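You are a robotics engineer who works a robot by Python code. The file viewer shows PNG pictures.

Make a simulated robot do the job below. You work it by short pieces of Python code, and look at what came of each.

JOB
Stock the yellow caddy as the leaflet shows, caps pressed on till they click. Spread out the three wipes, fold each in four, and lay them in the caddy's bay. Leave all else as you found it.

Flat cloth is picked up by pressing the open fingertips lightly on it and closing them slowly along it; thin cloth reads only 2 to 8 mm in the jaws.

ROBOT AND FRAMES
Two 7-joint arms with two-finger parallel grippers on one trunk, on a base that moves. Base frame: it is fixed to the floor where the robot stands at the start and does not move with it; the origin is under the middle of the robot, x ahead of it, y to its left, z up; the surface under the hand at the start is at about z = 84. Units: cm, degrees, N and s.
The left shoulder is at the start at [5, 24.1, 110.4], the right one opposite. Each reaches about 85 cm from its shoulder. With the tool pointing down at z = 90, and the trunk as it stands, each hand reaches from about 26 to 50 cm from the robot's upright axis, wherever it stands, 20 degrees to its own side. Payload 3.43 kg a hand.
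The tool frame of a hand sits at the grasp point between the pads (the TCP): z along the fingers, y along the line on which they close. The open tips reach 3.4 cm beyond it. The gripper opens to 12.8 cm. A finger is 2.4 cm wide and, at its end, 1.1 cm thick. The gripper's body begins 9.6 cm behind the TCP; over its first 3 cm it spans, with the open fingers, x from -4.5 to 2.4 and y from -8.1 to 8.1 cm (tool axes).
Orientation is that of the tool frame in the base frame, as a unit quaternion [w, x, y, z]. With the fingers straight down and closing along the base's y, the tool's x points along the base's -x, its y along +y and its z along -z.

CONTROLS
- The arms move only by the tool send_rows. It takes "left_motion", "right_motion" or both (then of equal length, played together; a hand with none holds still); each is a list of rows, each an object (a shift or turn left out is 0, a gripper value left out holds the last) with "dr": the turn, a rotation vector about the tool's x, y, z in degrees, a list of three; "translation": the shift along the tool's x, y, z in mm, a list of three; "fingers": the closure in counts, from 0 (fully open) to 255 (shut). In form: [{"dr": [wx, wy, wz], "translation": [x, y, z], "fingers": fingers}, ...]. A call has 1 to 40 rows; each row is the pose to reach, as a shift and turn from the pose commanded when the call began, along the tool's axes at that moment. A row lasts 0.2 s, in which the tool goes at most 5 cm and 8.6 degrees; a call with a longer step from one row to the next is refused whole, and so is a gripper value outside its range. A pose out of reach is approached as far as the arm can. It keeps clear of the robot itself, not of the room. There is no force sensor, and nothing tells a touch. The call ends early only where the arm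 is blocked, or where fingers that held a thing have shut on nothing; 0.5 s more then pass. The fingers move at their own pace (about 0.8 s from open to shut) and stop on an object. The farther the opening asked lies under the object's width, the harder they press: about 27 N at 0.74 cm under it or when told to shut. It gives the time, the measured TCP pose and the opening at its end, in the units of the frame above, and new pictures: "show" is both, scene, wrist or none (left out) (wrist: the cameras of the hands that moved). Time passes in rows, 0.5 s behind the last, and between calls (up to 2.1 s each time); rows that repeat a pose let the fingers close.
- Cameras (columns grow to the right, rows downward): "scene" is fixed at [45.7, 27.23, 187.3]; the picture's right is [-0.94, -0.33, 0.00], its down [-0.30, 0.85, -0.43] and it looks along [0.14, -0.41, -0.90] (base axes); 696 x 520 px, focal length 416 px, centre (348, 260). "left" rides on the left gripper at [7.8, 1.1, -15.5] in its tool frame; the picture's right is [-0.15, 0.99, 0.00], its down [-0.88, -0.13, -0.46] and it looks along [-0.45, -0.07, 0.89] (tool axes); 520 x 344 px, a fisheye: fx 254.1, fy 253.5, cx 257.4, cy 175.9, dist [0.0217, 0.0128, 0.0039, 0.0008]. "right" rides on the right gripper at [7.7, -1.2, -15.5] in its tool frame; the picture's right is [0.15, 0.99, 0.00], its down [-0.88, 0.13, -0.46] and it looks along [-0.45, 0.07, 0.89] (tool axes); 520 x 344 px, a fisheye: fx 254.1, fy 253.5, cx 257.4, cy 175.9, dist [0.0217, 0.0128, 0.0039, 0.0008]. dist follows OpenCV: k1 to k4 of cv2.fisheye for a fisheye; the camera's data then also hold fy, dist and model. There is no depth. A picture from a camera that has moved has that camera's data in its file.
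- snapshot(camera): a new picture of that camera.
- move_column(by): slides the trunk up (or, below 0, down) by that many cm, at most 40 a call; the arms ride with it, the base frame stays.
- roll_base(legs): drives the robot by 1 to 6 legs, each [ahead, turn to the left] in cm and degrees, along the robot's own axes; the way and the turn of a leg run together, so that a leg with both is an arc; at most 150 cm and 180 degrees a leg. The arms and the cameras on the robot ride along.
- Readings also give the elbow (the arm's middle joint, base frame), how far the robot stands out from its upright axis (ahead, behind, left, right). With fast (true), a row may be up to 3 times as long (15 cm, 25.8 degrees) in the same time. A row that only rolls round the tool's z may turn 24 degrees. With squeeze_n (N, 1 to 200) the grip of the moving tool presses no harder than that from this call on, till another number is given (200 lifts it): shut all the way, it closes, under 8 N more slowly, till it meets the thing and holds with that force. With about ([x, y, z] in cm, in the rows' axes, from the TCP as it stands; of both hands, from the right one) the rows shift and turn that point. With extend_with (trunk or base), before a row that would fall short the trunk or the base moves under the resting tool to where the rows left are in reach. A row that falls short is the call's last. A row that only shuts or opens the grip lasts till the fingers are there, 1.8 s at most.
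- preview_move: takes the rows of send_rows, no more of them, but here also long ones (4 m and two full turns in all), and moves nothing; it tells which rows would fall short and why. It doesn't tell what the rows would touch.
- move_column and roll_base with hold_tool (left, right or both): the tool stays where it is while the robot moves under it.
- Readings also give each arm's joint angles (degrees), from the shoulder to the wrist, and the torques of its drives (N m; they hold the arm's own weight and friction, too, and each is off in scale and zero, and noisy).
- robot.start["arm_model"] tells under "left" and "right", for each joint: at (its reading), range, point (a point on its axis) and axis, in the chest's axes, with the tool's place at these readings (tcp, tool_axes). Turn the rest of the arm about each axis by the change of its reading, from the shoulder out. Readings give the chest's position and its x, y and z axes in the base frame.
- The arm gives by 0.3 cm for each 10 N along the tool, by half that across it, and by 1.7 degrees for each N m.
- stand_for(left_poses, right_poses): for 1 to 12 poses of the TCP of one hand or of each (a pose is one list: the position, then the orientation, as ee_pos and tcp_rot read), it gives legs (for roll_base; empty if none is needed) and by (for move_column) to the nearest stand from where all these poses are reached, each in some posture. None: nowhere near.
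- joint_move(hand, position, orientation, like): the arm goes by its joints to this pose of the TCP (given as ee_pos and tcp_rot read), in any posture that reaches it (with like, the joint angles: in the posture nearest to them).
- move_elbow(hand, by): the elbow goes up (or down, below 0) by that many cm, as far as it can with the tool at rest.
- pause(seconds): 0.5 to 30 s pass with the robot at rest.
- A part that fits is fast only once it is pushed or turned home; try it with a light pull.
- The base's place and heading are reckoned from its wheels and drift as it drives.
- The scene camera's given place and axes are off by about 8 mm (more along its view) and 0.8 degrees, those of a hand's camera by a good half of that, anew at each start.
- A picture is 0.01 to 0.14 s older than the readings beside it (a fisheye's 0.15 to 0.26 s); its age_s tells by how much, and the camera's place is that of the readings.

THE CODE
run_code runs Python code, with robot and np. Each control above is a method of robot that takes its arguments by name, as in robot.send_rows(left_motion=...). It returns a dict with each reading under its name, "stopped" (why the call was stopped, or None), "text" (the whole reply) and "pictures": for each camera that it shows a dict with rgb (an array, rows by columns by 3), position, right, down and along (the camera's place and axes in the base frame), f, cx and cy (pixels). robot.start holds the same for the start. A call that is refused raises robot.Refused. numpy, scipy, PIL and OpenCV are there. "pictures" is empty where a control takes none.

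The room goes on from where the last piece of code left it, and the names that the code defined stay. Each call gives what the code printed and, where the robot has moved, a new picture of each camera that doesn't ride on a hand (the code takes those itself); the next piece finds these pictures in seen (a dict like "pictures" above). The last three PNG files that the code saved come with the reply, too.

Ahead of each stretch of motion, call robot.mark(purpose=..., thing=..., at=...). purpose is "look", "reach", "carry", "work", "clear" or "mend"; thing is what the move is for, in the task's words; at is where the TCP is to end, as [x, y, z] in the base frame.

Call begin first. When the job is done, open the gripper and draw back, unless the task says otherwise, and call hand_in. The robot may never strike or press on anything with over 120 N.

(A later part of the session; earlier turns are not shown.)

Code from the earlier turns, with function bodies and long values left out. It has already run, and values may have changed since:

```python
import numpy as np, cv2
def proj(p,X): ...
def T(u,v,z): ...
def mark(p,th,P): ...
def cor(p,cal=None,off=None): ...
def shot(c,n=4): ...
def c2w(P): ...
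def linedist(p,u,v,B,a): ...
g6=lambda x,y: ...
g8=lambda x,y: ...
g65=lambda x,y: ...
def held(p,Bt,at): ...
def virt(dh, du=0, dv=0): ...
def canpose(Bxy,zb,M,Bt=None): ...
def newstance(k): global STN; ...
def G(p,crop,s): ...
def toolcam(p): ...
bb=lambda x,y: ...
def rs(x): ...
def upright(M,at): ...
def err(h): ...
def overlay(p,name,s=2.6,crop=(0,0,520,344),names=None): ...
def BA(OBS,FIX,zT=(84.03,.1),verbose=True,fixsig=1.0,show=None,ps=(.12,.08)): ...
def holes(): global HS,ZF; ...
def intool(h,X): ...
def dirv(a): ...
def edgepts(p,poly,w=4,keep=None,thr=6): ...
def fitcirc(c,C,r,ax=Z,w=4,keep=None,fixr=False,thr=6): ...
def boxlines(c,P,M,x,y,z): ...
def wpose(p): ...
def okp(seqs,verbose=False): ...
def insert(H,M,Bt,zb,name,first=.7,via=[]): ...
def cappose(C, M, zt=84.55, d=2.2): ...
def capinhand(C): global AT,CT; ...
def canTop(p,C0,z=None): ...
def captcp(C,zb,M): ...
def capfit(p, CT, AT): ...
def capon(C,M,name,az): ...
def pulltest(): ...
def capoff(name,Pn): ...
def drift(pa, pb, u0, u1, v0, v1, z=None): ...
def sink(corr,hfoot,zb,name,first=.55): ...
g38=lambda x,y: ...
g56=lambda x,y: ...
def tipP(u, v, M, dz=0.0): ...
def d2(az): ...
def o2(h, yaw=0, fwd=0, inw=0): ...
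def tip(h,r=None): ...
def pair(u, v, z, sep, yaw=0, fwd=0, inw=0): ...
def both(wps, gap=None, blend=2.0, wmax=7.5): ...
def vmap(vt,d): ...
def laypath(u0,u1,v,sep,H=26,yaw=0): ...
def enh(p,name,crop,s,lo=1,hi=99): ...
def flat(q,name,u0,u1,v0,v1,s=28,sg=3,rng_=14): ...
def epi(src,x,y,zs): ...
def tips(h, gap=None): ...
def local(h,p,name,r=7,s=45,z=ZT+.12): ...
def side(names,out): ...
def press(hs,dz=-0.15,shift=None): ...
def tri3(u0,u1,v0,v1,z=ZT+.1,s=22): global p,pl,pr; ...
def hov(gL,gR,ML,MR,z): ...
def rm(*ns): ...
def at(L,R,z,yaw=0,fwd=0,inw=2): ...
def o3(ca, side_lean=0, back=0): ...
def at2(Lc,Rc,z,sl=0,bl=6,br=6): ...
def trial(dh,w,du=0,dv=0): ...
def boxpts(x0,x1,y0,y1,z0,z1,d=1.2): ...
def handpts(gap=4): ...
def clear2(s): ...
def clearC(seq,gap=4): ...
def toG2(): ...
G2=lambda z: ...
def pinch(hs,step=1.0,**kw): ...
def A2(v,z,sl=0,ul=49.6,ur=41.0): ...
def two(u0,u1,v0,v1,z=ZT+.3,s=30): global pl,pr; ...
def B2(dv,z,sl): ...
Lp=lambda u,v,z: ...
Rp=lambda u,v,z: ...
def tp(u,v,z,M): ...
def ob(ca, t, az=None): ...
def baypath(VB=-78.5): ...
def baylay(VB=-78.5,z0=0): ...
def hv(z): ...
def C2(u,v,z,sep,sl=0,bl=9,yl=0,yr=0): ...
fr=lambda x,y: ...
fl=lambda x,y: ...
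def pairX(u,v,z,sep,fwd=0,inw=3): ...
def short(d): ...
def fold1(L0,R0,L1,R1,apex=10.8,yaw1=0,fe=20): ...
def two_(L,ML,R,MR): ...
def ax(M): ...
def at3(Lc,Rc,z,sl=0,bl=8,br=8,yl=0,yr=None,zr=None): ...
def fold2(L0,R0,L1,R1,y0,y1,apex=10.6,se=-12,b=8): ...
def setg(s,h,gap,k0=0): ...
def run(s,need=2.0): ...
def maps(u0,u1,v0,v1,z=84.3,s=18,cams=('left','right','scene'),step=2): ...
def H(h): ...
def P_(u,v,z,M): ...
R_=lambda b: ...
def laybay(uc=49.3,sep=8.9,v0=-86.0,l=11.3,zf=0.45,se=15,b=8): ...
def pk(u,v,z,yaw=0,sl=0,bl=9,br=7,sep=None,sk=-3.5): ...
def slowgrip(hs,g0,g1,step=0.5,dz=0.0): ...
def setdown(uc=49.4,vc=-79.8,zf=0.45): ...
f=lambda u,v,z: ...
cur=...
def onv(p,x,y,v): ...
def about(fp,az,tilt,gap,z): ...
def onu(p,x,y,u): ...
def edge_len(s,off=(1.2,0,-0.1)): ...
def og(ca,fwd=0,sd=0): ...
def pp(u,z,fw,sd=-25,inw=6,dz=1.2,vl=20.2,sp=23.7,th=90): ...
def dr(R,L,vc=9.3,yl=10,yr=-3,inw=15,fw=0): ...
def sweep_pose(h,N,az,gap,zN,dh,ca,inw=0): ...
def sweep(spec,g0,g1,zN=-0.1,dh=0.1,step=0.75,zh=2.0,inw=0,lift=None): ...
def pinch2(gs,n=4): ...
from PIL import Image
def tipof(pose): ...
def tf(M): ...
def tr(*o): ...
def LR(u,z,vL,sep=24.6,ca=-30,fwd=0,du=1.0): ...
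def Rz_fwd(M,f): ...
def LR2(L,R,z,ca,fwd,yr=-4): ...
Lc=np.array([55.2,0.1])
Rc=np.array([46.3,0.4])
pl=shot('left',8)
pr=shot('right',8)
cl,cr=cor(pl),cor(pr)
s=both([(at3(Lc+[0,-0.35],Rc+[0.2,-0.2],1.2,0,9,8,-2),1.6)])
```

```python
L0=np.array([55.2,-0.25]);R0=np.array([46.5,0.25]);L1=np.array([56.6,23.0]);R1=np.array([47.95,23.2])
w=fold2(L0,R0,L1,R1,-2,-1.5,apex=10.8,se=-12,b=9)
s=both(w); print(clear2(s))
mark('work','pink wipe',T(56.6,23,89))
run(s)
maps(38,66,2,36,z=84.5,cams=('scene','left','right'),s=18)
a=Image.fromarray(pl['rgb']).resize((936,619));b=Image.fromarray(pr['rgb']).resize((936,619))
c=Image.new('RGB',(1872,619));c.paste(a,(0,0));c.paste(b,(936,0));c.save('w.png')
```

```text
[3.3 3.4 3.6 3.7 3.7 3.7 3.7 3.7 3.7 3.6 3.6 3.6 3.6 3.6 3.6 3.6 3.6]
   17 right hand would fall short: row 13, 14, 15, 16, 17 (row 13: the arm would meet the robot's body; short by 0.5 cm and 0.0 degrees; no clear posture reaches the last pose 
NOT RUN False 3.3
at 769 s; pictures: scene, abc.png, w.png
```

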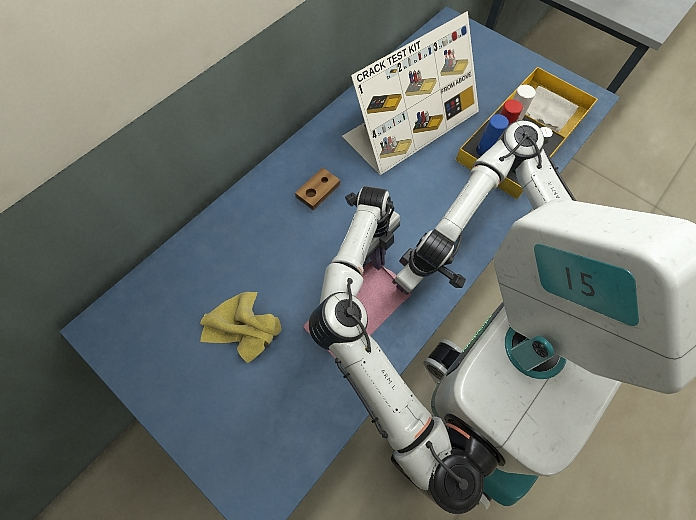

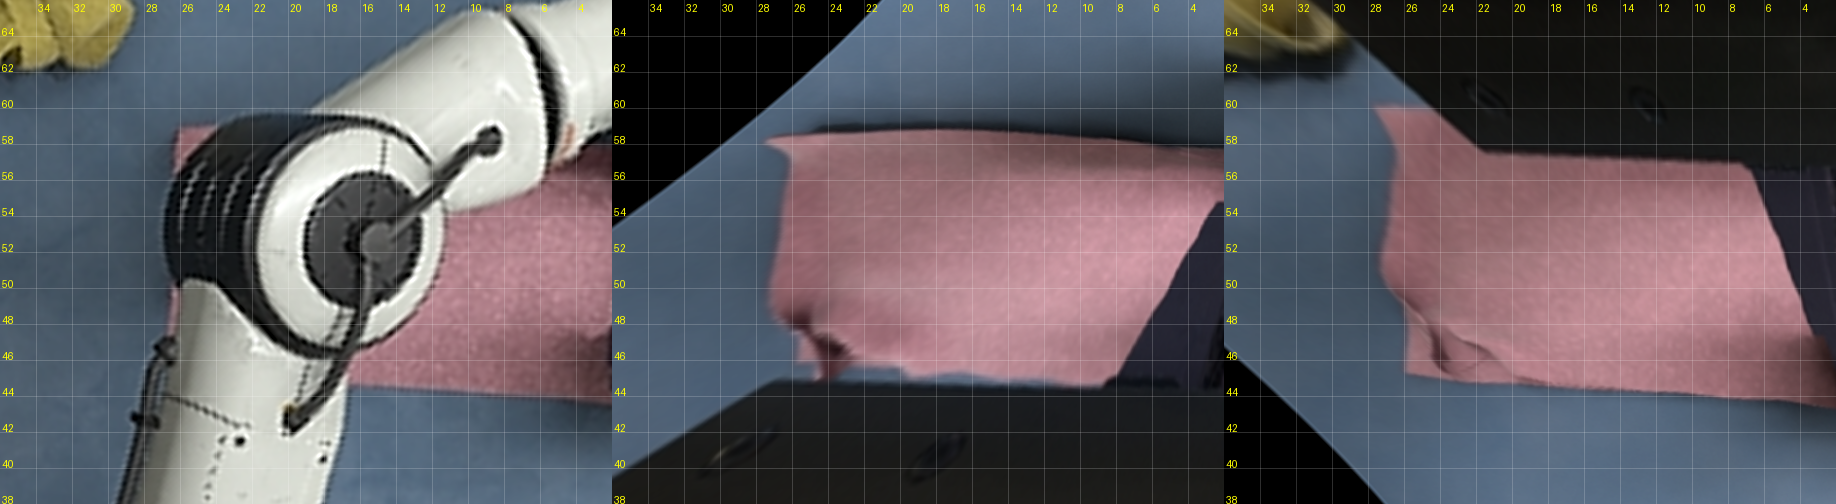

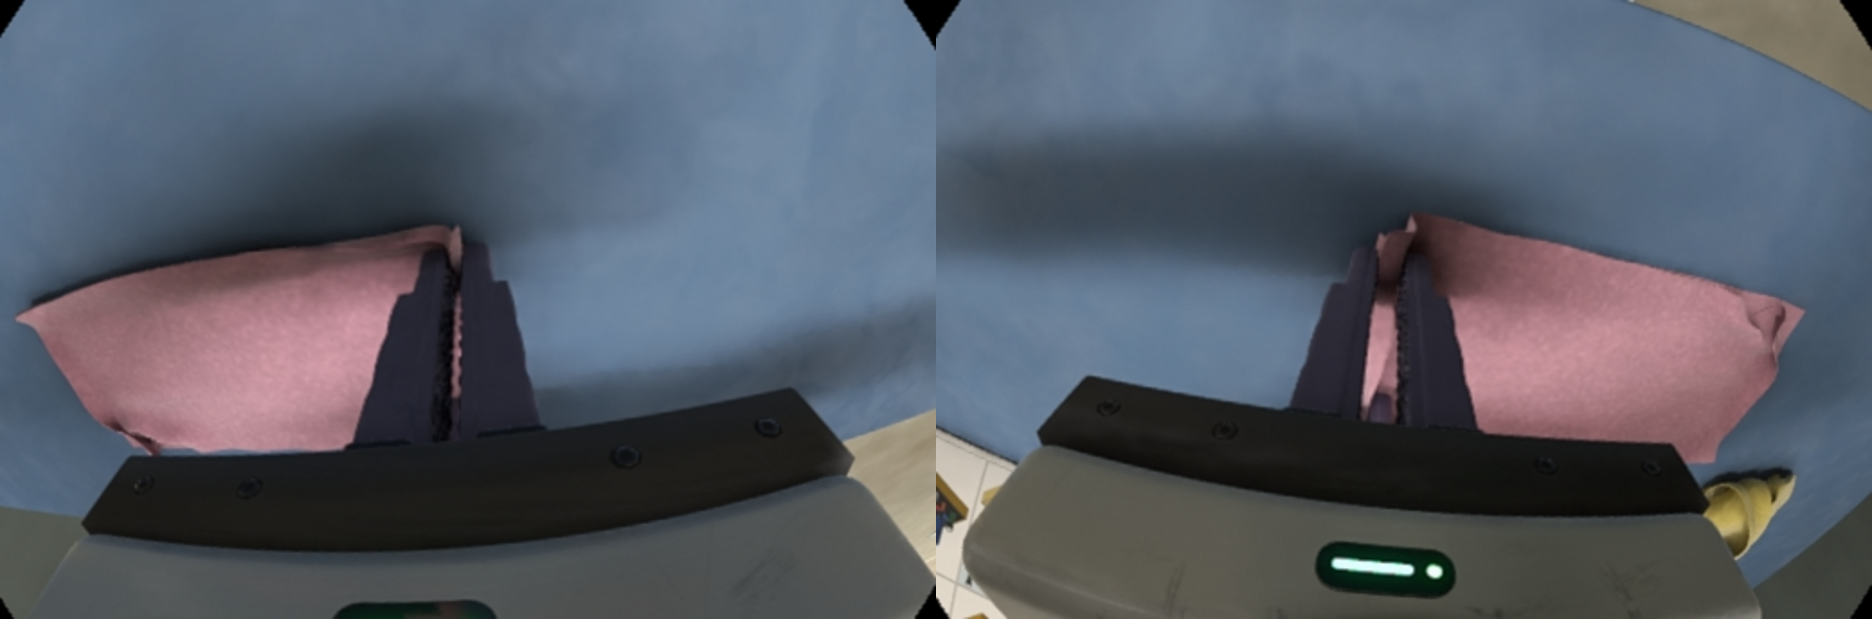

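```python
for se in (-6,-3,0,3):
    w=fold2(L0,R0,L1,R1,-2,-1.5,apex=10.8,se=se,b=9)
    s=both(w); 
    s2=both(w+[(at3(L1+[0.2,3.8],R1+[0.2,3.8],1.4,6,9,8,-1.5),1.0)])
    print(se,okp(s),okp(s2),min(clear2(s2)),[tf(x[0]['right'][1])[2].tolist() for x in w])
```

```text
17 right hand would fall short: row 15, 16, 17 (row 15: the arm would meet the robot's body; short by 0.5 cm and 0.0 degrees; no clear posture reaches the last pose from her
   20 right hand would fall short: row 15, 16, 17 (row 15: the arm would meet the robot's body; short by 0.7 cm and 0.0 degrees; the last pose is in reach with the trunk moved 
-6 False False 3.1 [[0.16, -0.01, -0.99], [0.16, -0.04, -0.99], [0.16, -0.08, -0.98], [0.16, -0.11, -0.98]]
-3 True True 3.1 [[0.16, -0.01, -0.99], [0.16, -0.02, -0.99], [0.16, -0.04, -0.99], [0.16, -0.06, -0.99]]
0 True True 3.1 [[0.16, -0.01, -0.99], [0.16, -0.0, -0.99], [0.16, -0.0, -0.99], [0.16, -0.0, -0.99]]
3 True True 3.1 [[0.16, -0.01, -0.99], [0.16, 0.01, -0.99], [0.16, 0.03, -0.99], [0.16, 0.05, -0.99]]
at 769 s; pictures: scene
```

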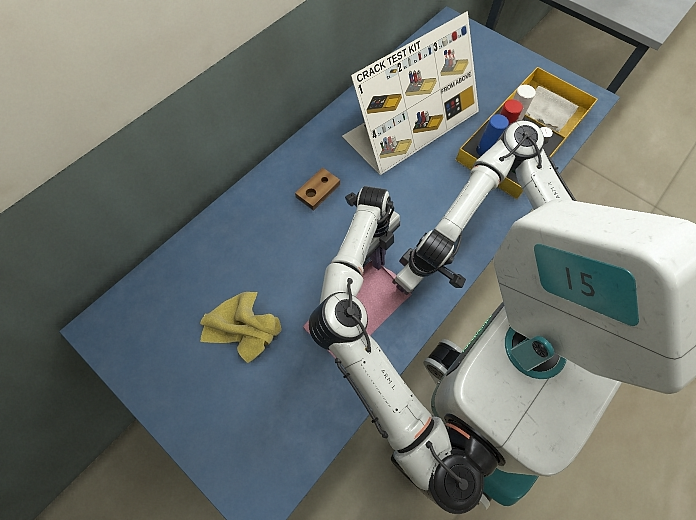

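```python
w=fold2(L0,R0,L1,R1,-2,-1.5,apex=10.8,se=-2,b=9)
s=both(w)
mark('work','pink wipe',T(56.6,23,89))
run(s)
maps(38,66,2,36,z=84.5,cams=('scene','left','right'),s=18)
a=Image.fromarray(pl['rgb']).resize((936,619));b=Image.fromarray(pr['rgb']).resize((936,619))
c=Image.new('RGB',(1872,619));c.paste(a,(0,0));c.paste(b,(936,0));c.save('w.png')
```

```text
t 772.9 stopped None
  left [57.08 23.09 89.2 ] err [-0.05 -0.01 -0.01] 0.3deg gap 0.48 [ 110.   32. -115.   93.  -65.   80.   54.]
  right [47.4  23.38 89.23] err [-0.01  0.05  0.02] 0.2deg gap 1.06 [104. -17. -98.  82. -84.  84. -82.]
at 773 s; pictures: scene, abc.png, w.png
```

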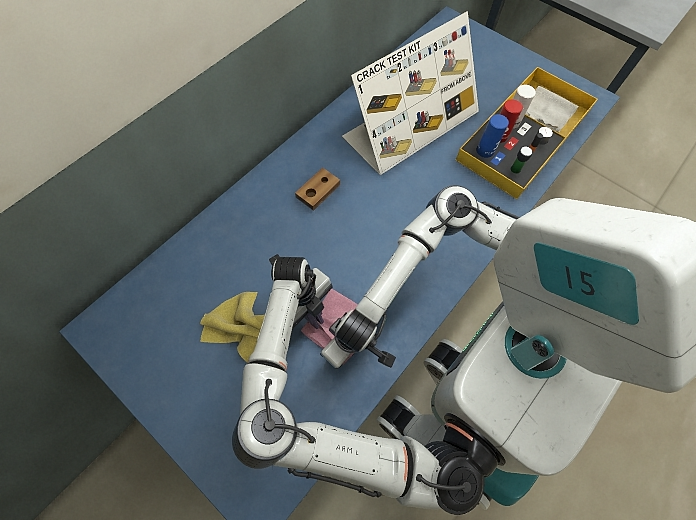

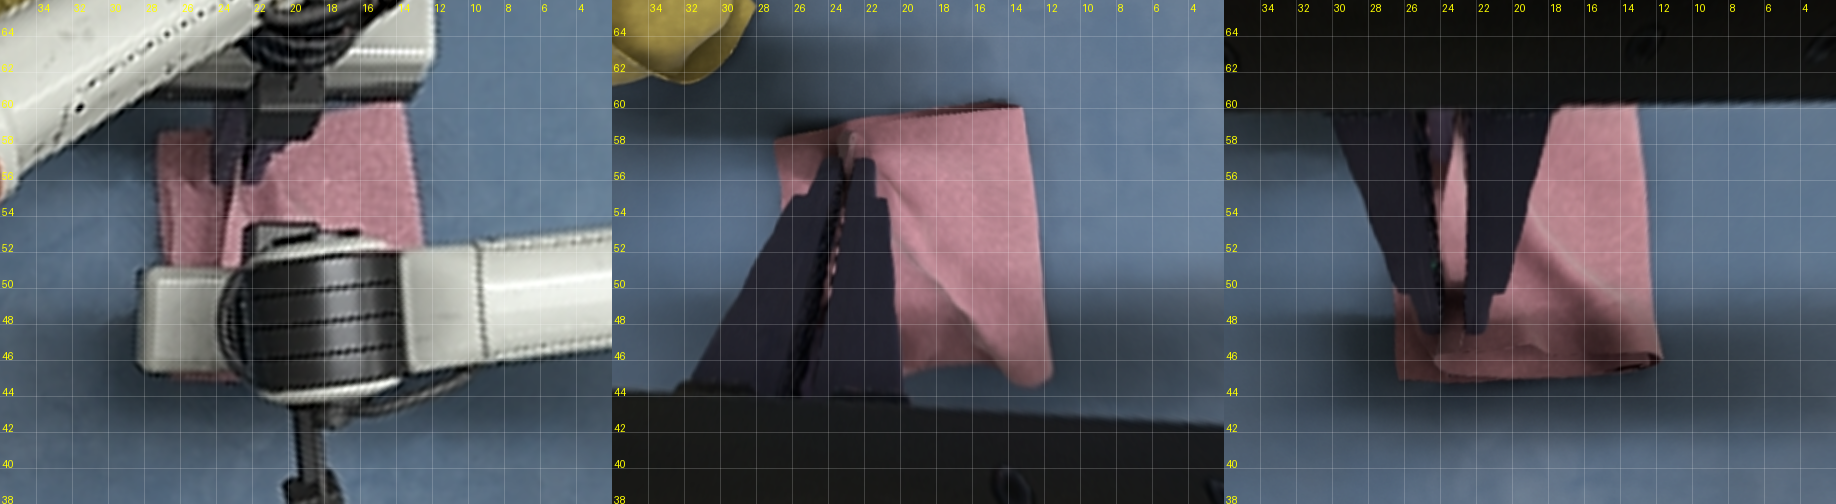

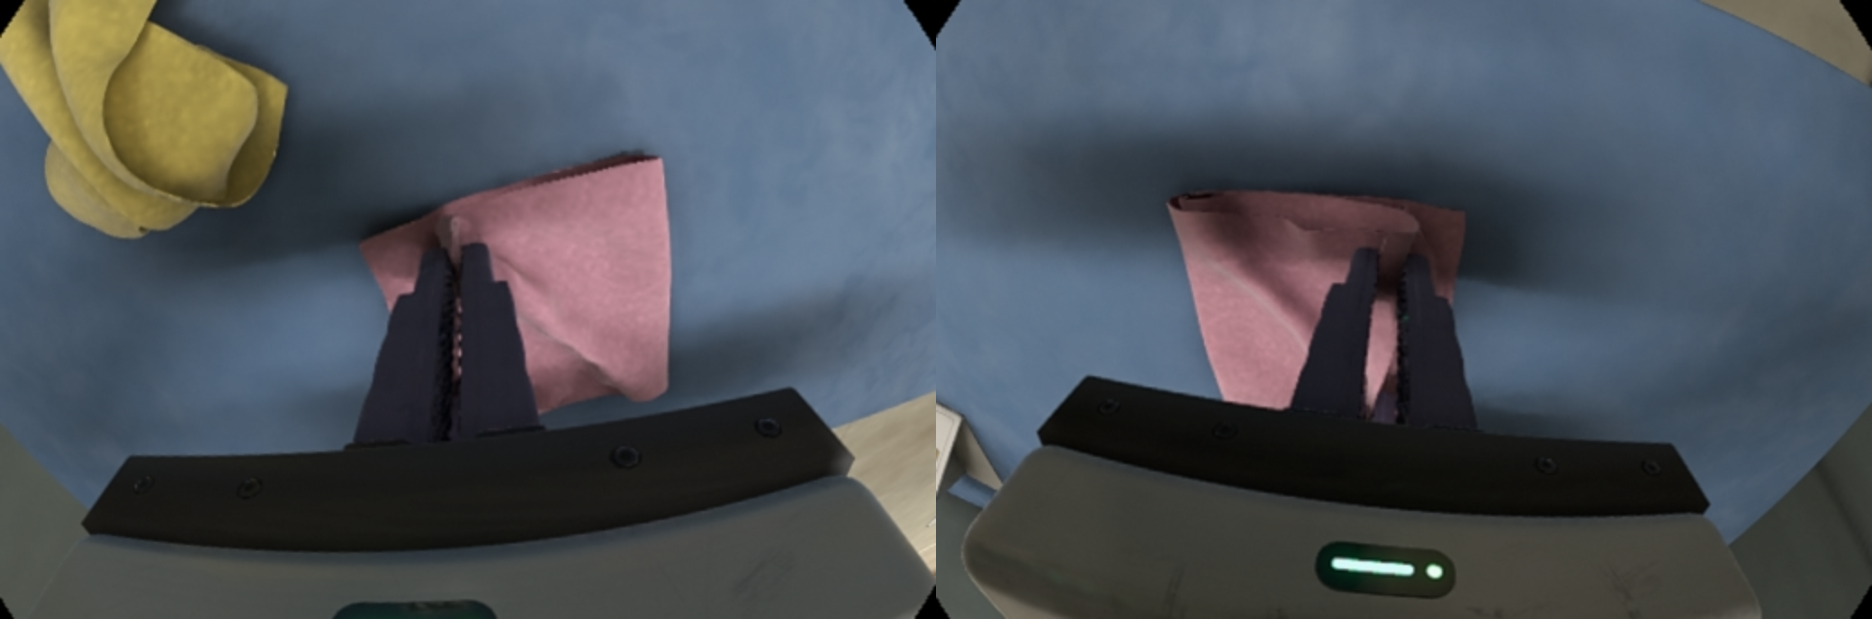

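```python
La=L1+[-0.55,0.1];Ra=R1+[-0.5,0.5]
s=both([(at3(La,Ra,1.5,0,9,8,1),0.8)])
run(s)
slowgrip(('left','right'),1.0,2.6,step=0.8)
s=both([(at3(La+[-0.1,1.2],Ra+[-0.1,1.0],1.25,2,9,8,3),1.0),(at3(La+[-0.4,4.8],Ra+[-0.3,4.2],1.2,7,9,7,4),1.0),(at3(La+[-0.4,5.0],Ra+[-0.3,4.4],5.0,7,9,7,4),1.8)],blend=0.8)
mark('work','pink wipe',T(55.7,28,89))
run(s)
maps(38,66,2,36,z=84.6,cams=('scene','left','right'),s=18)
a=Image.fromarray(pl['rgb']).resize((936,619));b=Image.fromarray(pr['rgb']).resize((936,619))
c=Image.new('RGB',(1872,619));c.paste(a,(0,0));c.paste(b,(936,0));c.save('w.png')
```

```text
t 774.2 stopped None
  left [56.54 23.1  88.97] err [-0.05 -0.01  0.06] 0.3deg gap 0.48 [ 111.   32. -115.   95.  -65.   80.   57.]
  right [46.99 23.73 88.86] err [ 0.02  0.04 -0.06] 0.2deg gap 1.06 [103. -15. -98.  83. -84.  82. -84.]
t 775.4 stopped None
  left [56.51 23.19 88.9 ] err [-0.07  0.08 -0.01] 0.3deg gap 2.58 [ 111.   32. -115.   95.  -65.   80.   57.]
  right [47.   23.75 88.87] err [ 0.02  0.06 -0.05] 0.2deg gap 2.58 [103. -15. -98.  83. -84.  82. -84.]
t 777.5 stopped None
  left [56.15 27.82 92.37] err [-0.03  0.1  -0.02] 0.3deg gap 2.58 [ 117.   34. -118.   96.  -65.   87.   59.]
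  right [46.7  27.72 92.35] err [-0.04  0.06 -0.05] 0.3deg gap 2.58 [103. -17. -92.  80. -84.  80. -88.]
at 777 s; pictures: scene, abc.png, w.png
```

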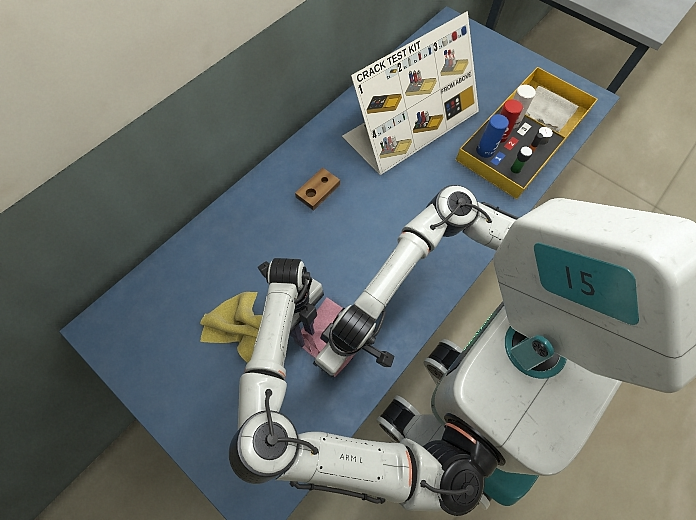

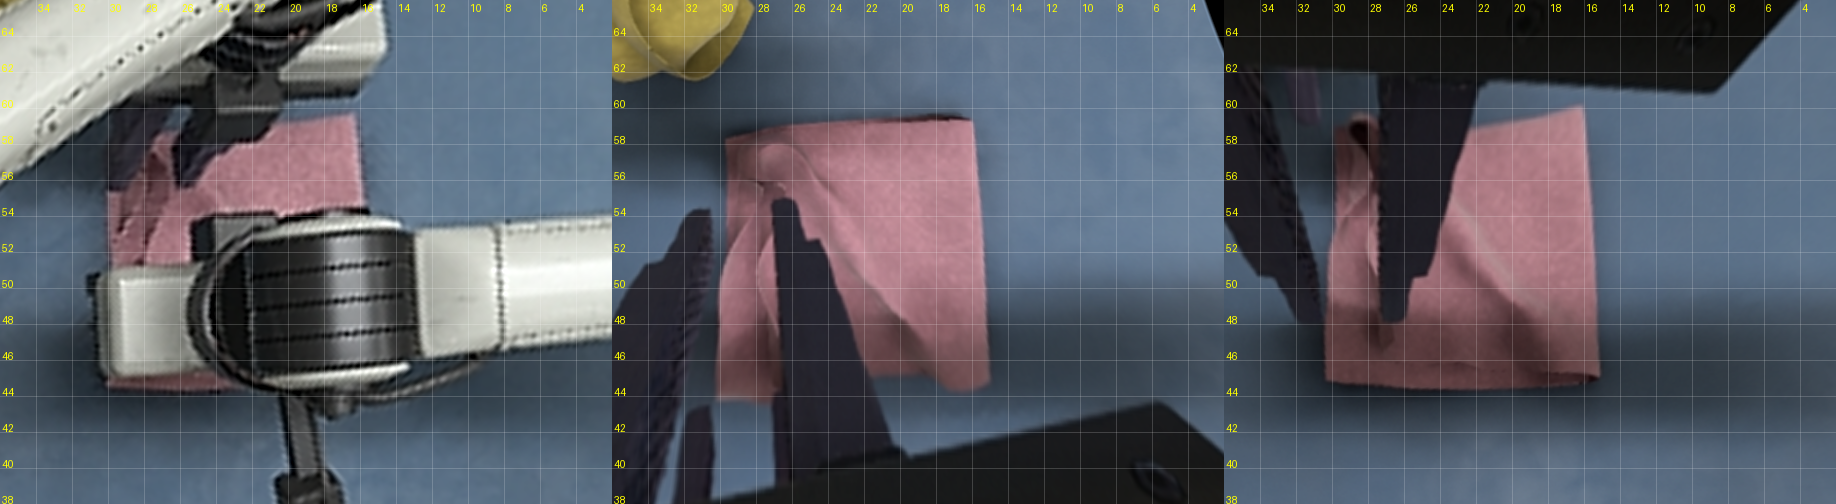

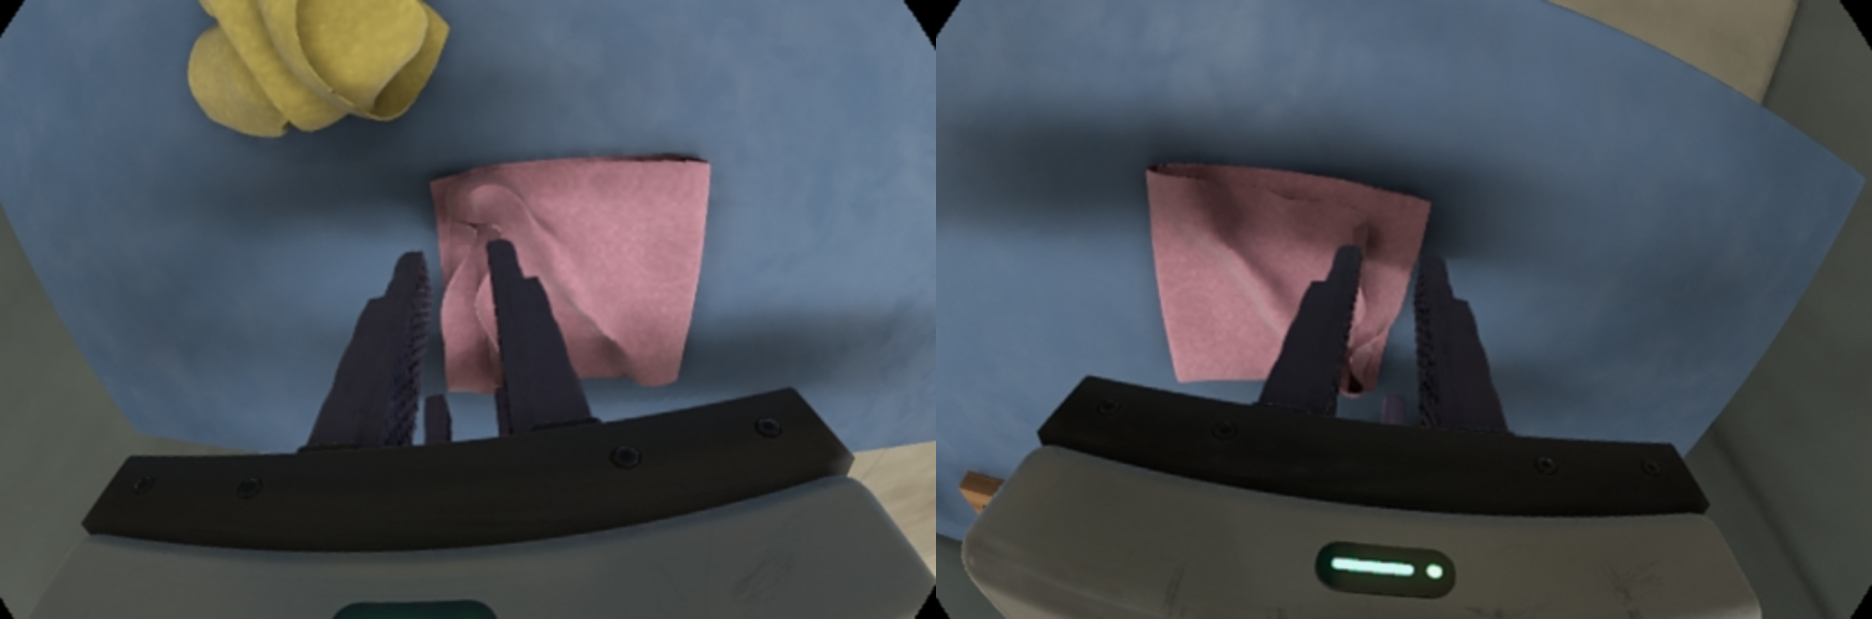

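```python
pl=shot('left',8);pr=shot('right',8);ps=shot('scene',8)
enh(pl,'l.png',(230,75,400,230),6)
enh(pr,'r.png',(110,80,285,230),6)
enh(ps,'s.png',(290,290,360,375),11)
```

```text
at 777 s; pictures: l.png, r.png, s.png
```

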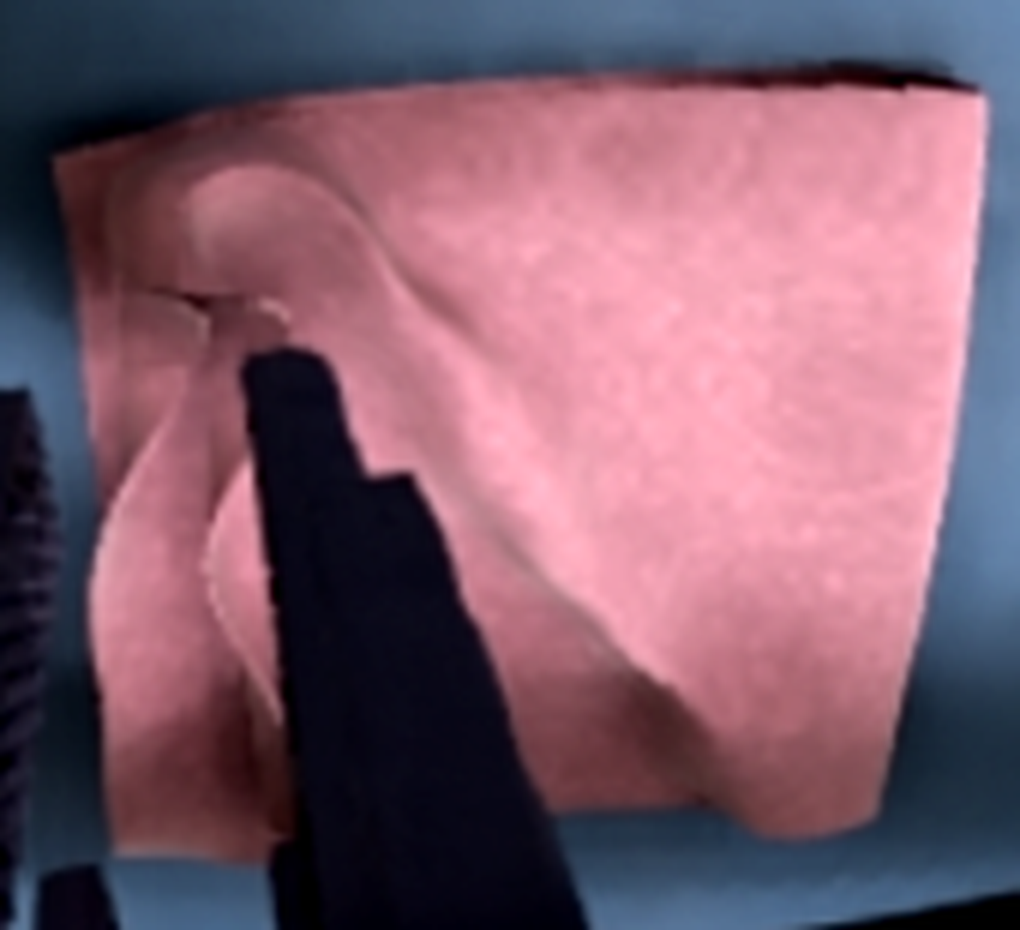

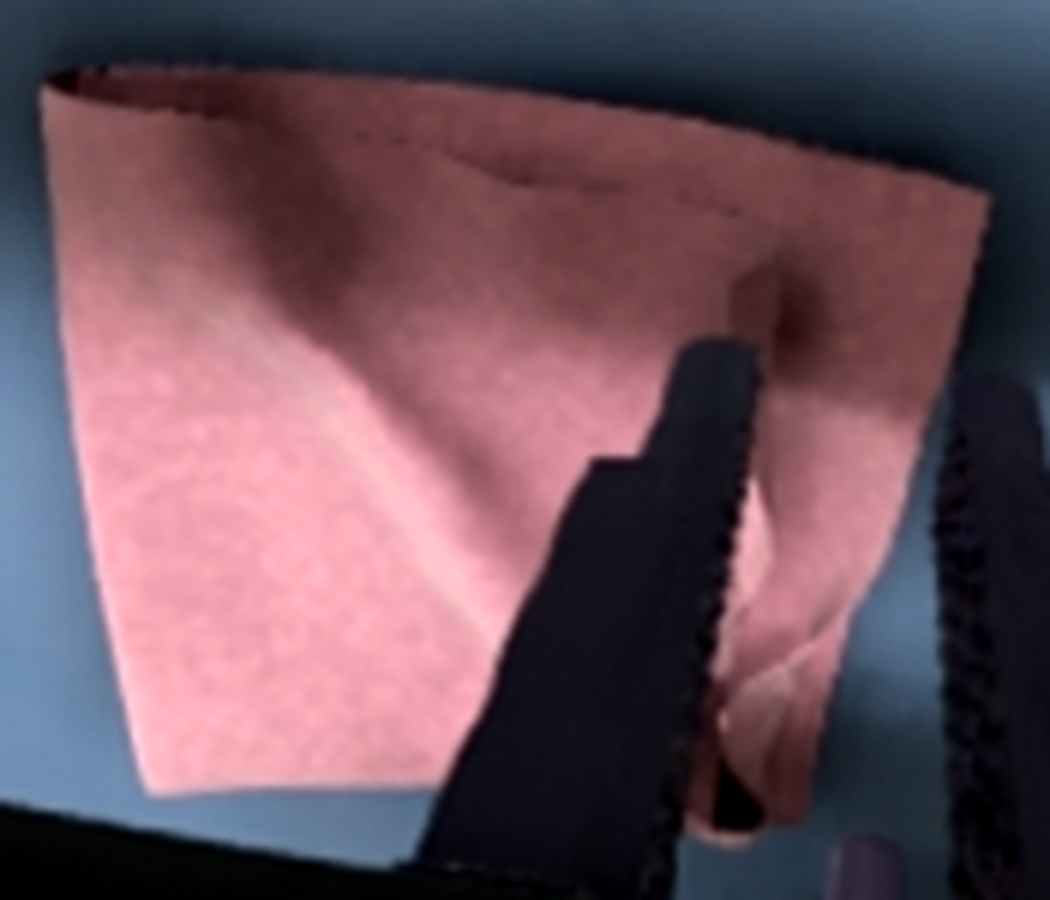

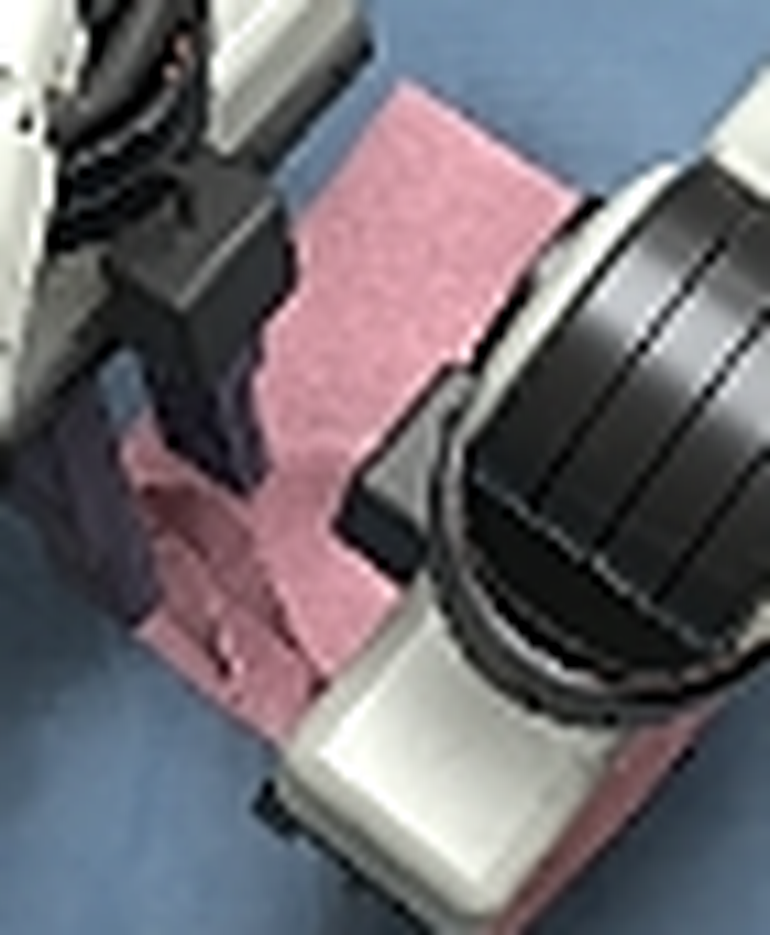

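```python
Lp=np.array([57.2,19.0])
s=both([(at3(Lp,np.array([48.4,20.0]),3.6,2,9,7,2),3.0),(at3(Lp,np.array([48.4,19.6]),0.1,0,9,7,2,zr=0.6),1.3)],blend=1.0)
setg(s,'left',0);setg(s,'right',0)
print(clear2(s),okp(s))
def RS(u,v,z,sl,bk=6,yaw=2): return P_(u,v,z,o3(180+yaw,sl,bk))
wR=[(*RS(47.3,25,0.55,4),1.1),(*RS(45.8,31.3,0.5,12,4),1.1),(*RS(45.8,31.5,4.2,12,4),1.8)]
print(len(wR[0]))
endL=at3(Lp,np.array([48.4,19.6]),0.1,0,9,7,2,zr=0.6)
s2=both([(at3(Lp,np.array([48.4,20.0]),3.6,2,9,7,2),3.0),(endL,1.3)]+[({'left':endL['left'],'right':x[:2]},x[2]) for x in wR],blend=1.0)
print(clear2(s2),okp(s2))
```

```text
[2.6 2.7 2.8 2.9 2.8 2.9 2.9] True
3
   19 right hand would fall short: row 16, 17, 18, 19 (row 16: the arm would meet the robot's body; short by 1.0 cm and 1.0 degrees; no clear posture reaches the last pose from
[2.6 2.7 2.8 2.9 2.9 2.9 3.  3.1 3.3 3.5 3.8 4.1 4.3 4.6 4.9 5.  5.1 5.2 5.3] False
at 777 s; pictures: scene
```

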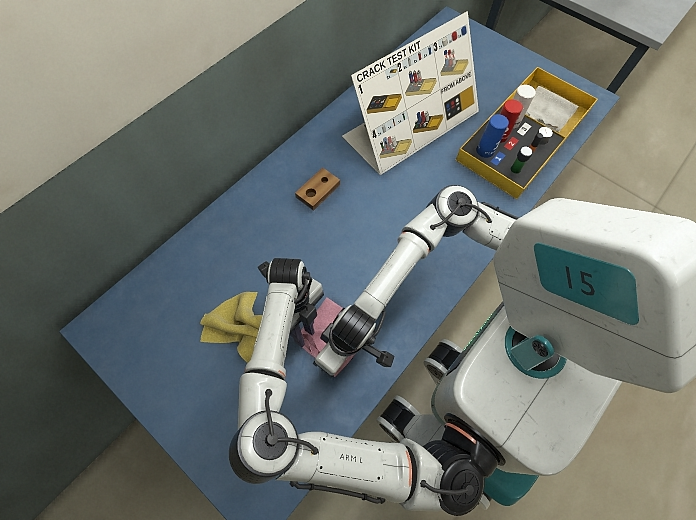

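```python
for sl in (15,18,21):
    wR=[(*RS(47.4,25,0.6,7,5),1.1),(*RS(46.3,30.8,0.62,sl,2),1.1),(*RS(46.3,31.0,4.2,sl,2),1.8)]
    s2=both([(at3(Lp,np.array([48.4,20.0]),3.6,2,9,7,2),3.0),(endL,1.3)]+[({'left':endL['left'],'right':x[:2]},x[2]) for x in wR],blend=1.0)
    ok=okp(s2); print(sl,ok,min(clear2(s2)))
    if ok: break
if ok:
    mark('work','pink wipe',T(46.3,31,88))
    run(s)
    s3=both([({'left':endL['left'],'right':x[:2]},x[2]) for x in wR],blend=0.8)
    run(s3)
    maps(38,66,2,36,z=84.6,cams=('scene','left','right'),s=18)
    a=Image.fromarray(pl['rgb']).resize((936,619));b=Image.fromarray(pr['rgb']).resize((936,619))
    c=Image.new('RGB',(1872,619));c.paste(a,(0,0));c.paste(b,(936,0));c.save('w.png')
```

```text
15 True 2.6
t 779.2 stopped None
  left [57.7  19.02 87.72] err [-0.03 -0.    0.21] 0.2deg gap 0.0 [ 108.   24. -114.   88.  -65.   79.   60.]
  right [47.93 19.63 88.05] err [-0.06  0.04  0.03] 0.1deg gap 0.0 [101.  -8. -98.  91. -86.  81. -86.]
t 782.8 stopped None
  left [57.7  19.02 87.72] err [-0.03 -0.    0.21] 0.2deg gap 0.0 [ 108.   24. -114.   88.  -65.   79.   60.]
  right [46.24 30.18 91.55] err [0.06 0.06 0.02] 0.3deg gap 0.0 [ 98. -16. -90.  79. -84.  74. -89.]
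at 783 s; pictures: scene, abc.png, w.png
```

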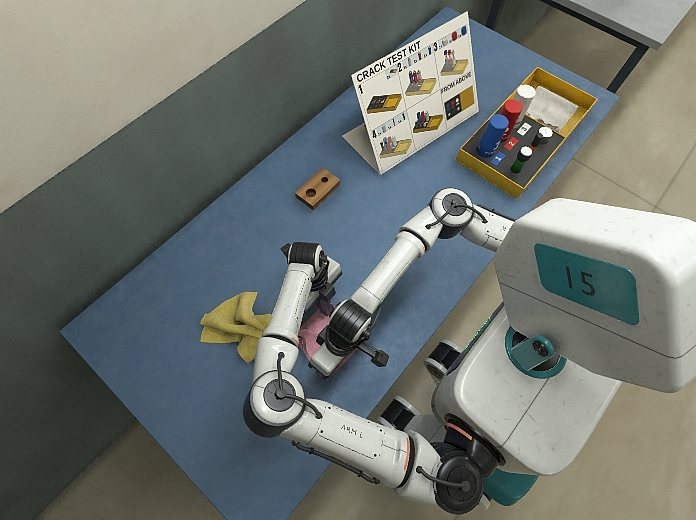

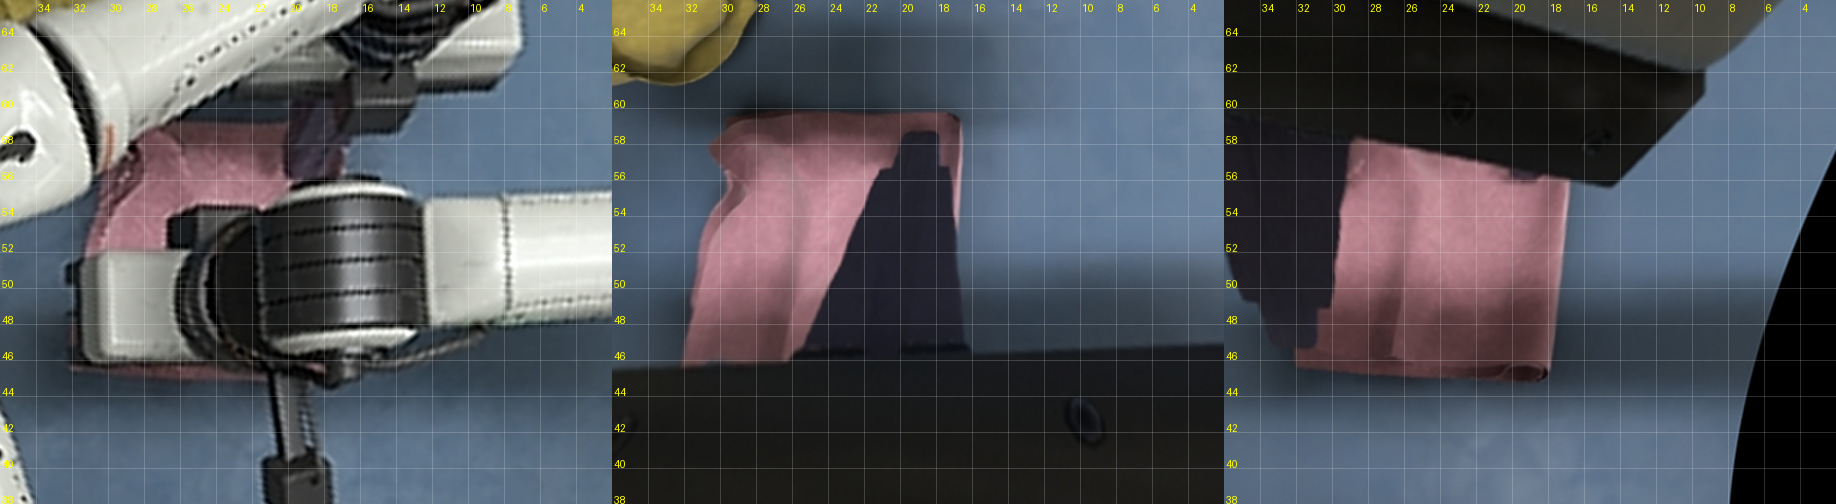

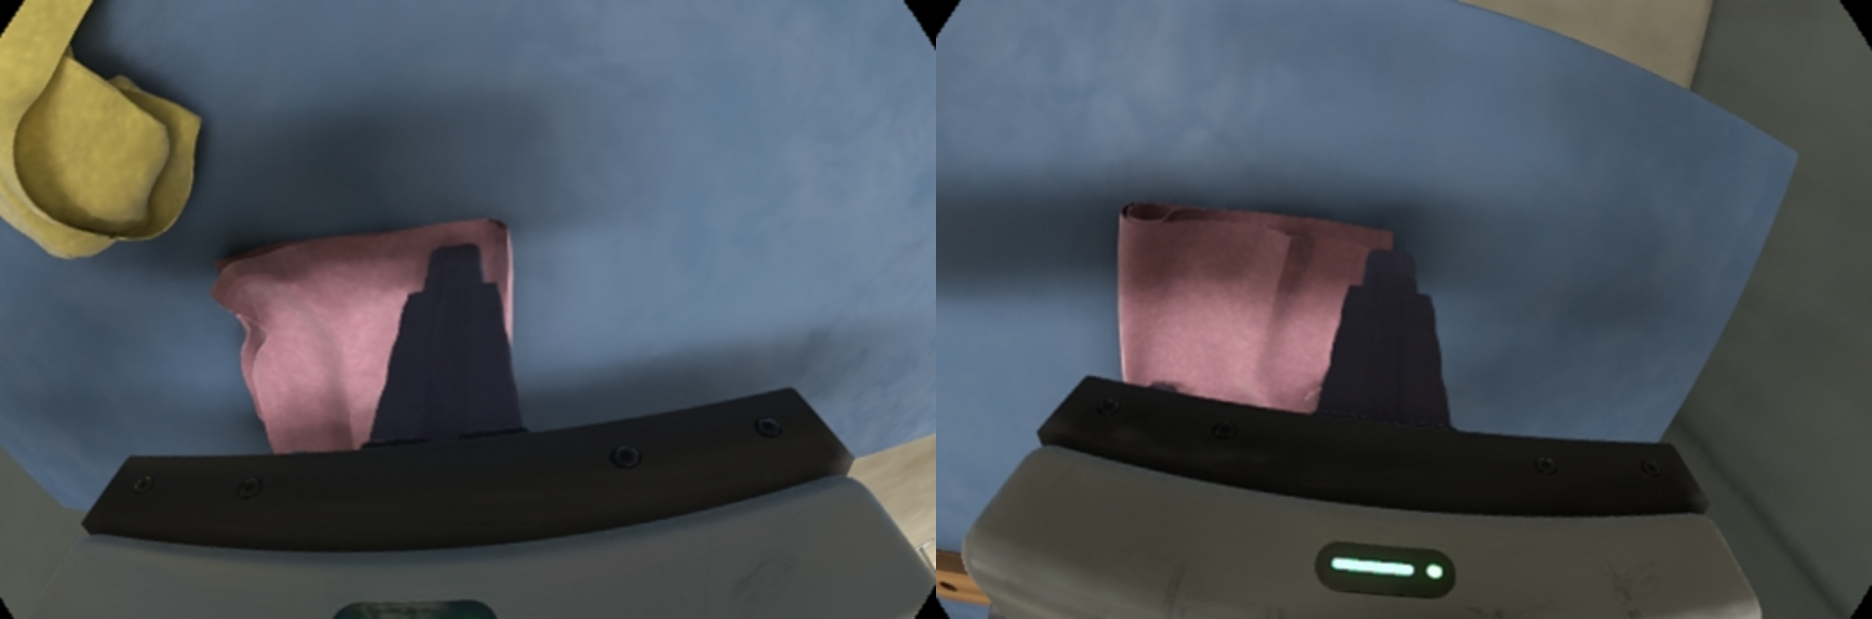

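```python
pl=shot('left',8);pr=shot('right',8)
enh(pl,'l.png',(105,110,295,260),6)
enh(pr,'r.png',(90,100,280,240),6)
```

```text
at 783 s; pictures: l.png, r.png
```

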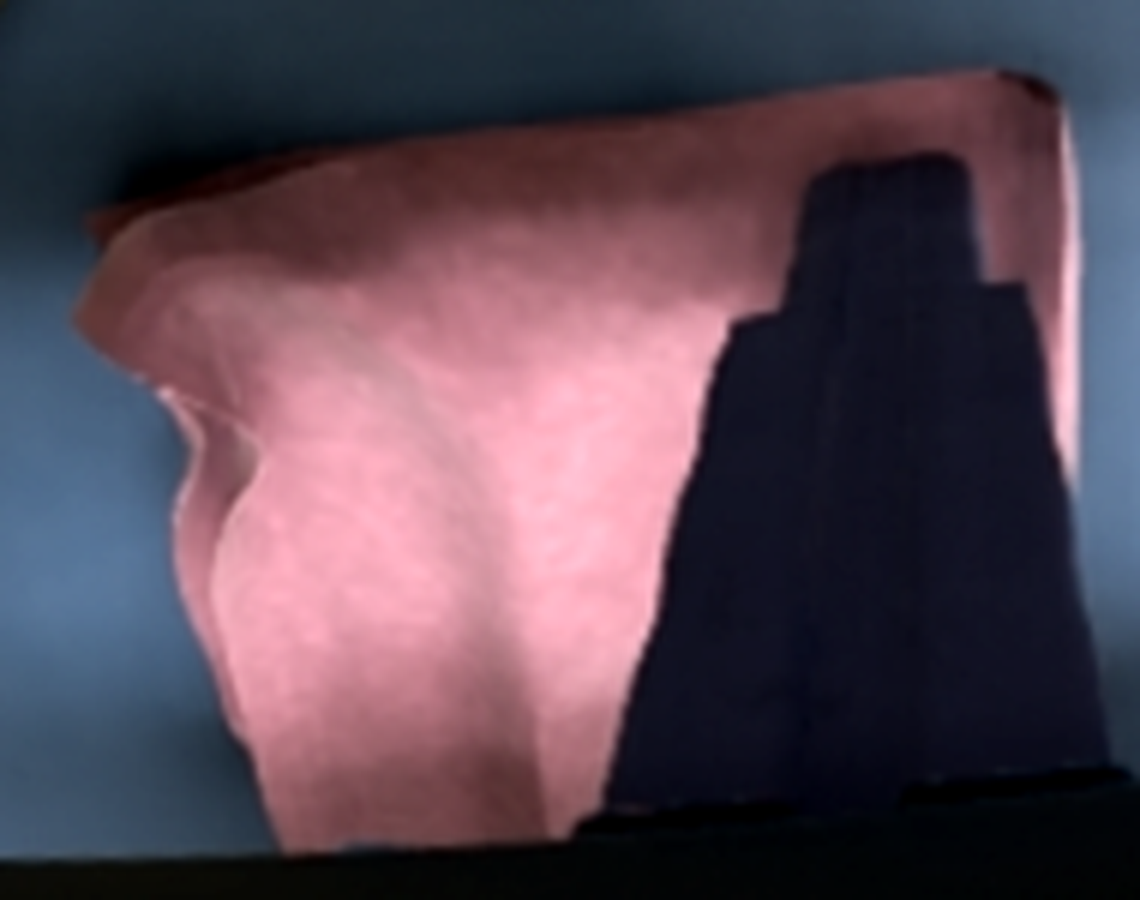

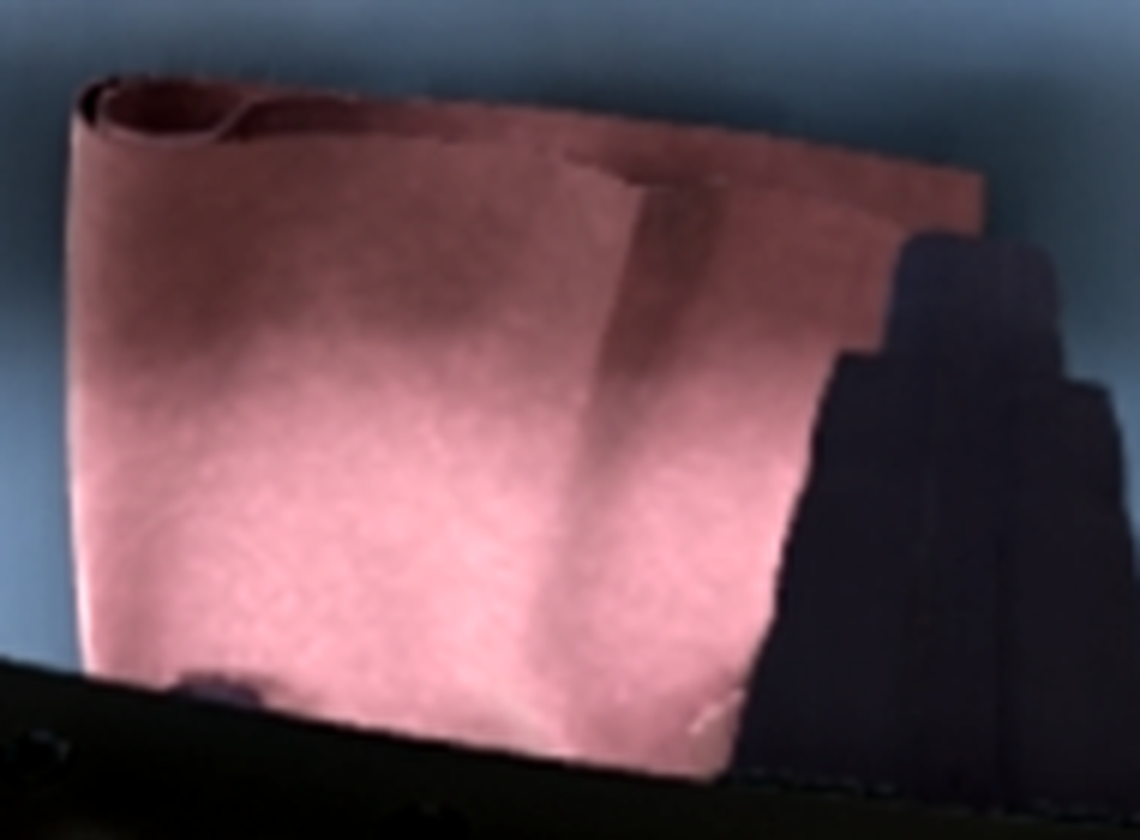

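```python
def LS(u,v,z,sl,bk=9,yaw=2): return P_(u,v,z,o3(yaw,sl,bk))
def D(l,r): return {'left':l,'right':r}
Rp=RS(47.3,22.5,0.1,0,7)
s=both([(D(endL['left'],RS(47.0,24,3.8,3,6)),3.0),(D(endL['left'],Rp),1.3)],blend=1.0)
mark('work','pink wipe',T(57.5,31.5,88))
run(s)
s=both([(D(LS(57.0,19.8,0.62,0),Rp),1.0),(D(LS(56.3,25,0.58,2),Rp),1.1),(D(LS(57.3,31.6,0.55,3),Rp),1.1),(D(LS(57.3,31.8,4.2,3),RS(47.3,22.5,4.0,0,7)),1.8)],blend=0.8)
print(clear2(s))
run(s)
maps(38,66,6,40,z=84.6,cams=('scene','left','right'),s=18)
a=Image.fromarray(pl['rgb']).resize((936,619));b=Image.fromarray(pr['rgb']).resize((936,619))
c=Image.new('RGB',(1872,619));c.paste(a,(0,0));c.paste(b,(936,0));c.save('w.png')
```

```text
t 784.7 stopped None
  left [57.68 19.02 87.72] err [-0.05  0.    0.21] 0.2deg gap 0.0 [ 108.   24. -114.   88.  -65.   79.   60.]
  right [46.92 22.58 87.82] err [0.03 0.1  0.3 ] 0.3deg gap 0.0 [100. -13. -98.  86. -86.  81. -85.]
[3.9 3.7 3.5 3.4 3.2 3.1 3.3 3.7 4.1 4.5 4.7 4.9 5.  5.  5. ]
t 788.1 stopped None
  left [57.75 31.65 91.7 ] err [-0.08  0.01  0.1 ] 0.2deg gap 0.0 [ 115.   41. -117.   93.  -67.   87.   49.]
  right [46.97 22.51 91.4 ] err [ 0.08  0.02 -0.02] 0.3deg gap 0.0 [104. -13. -95.  85. -82.  84. -87.]
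at 788 s; pictures: scene, abc.png, w.png
```

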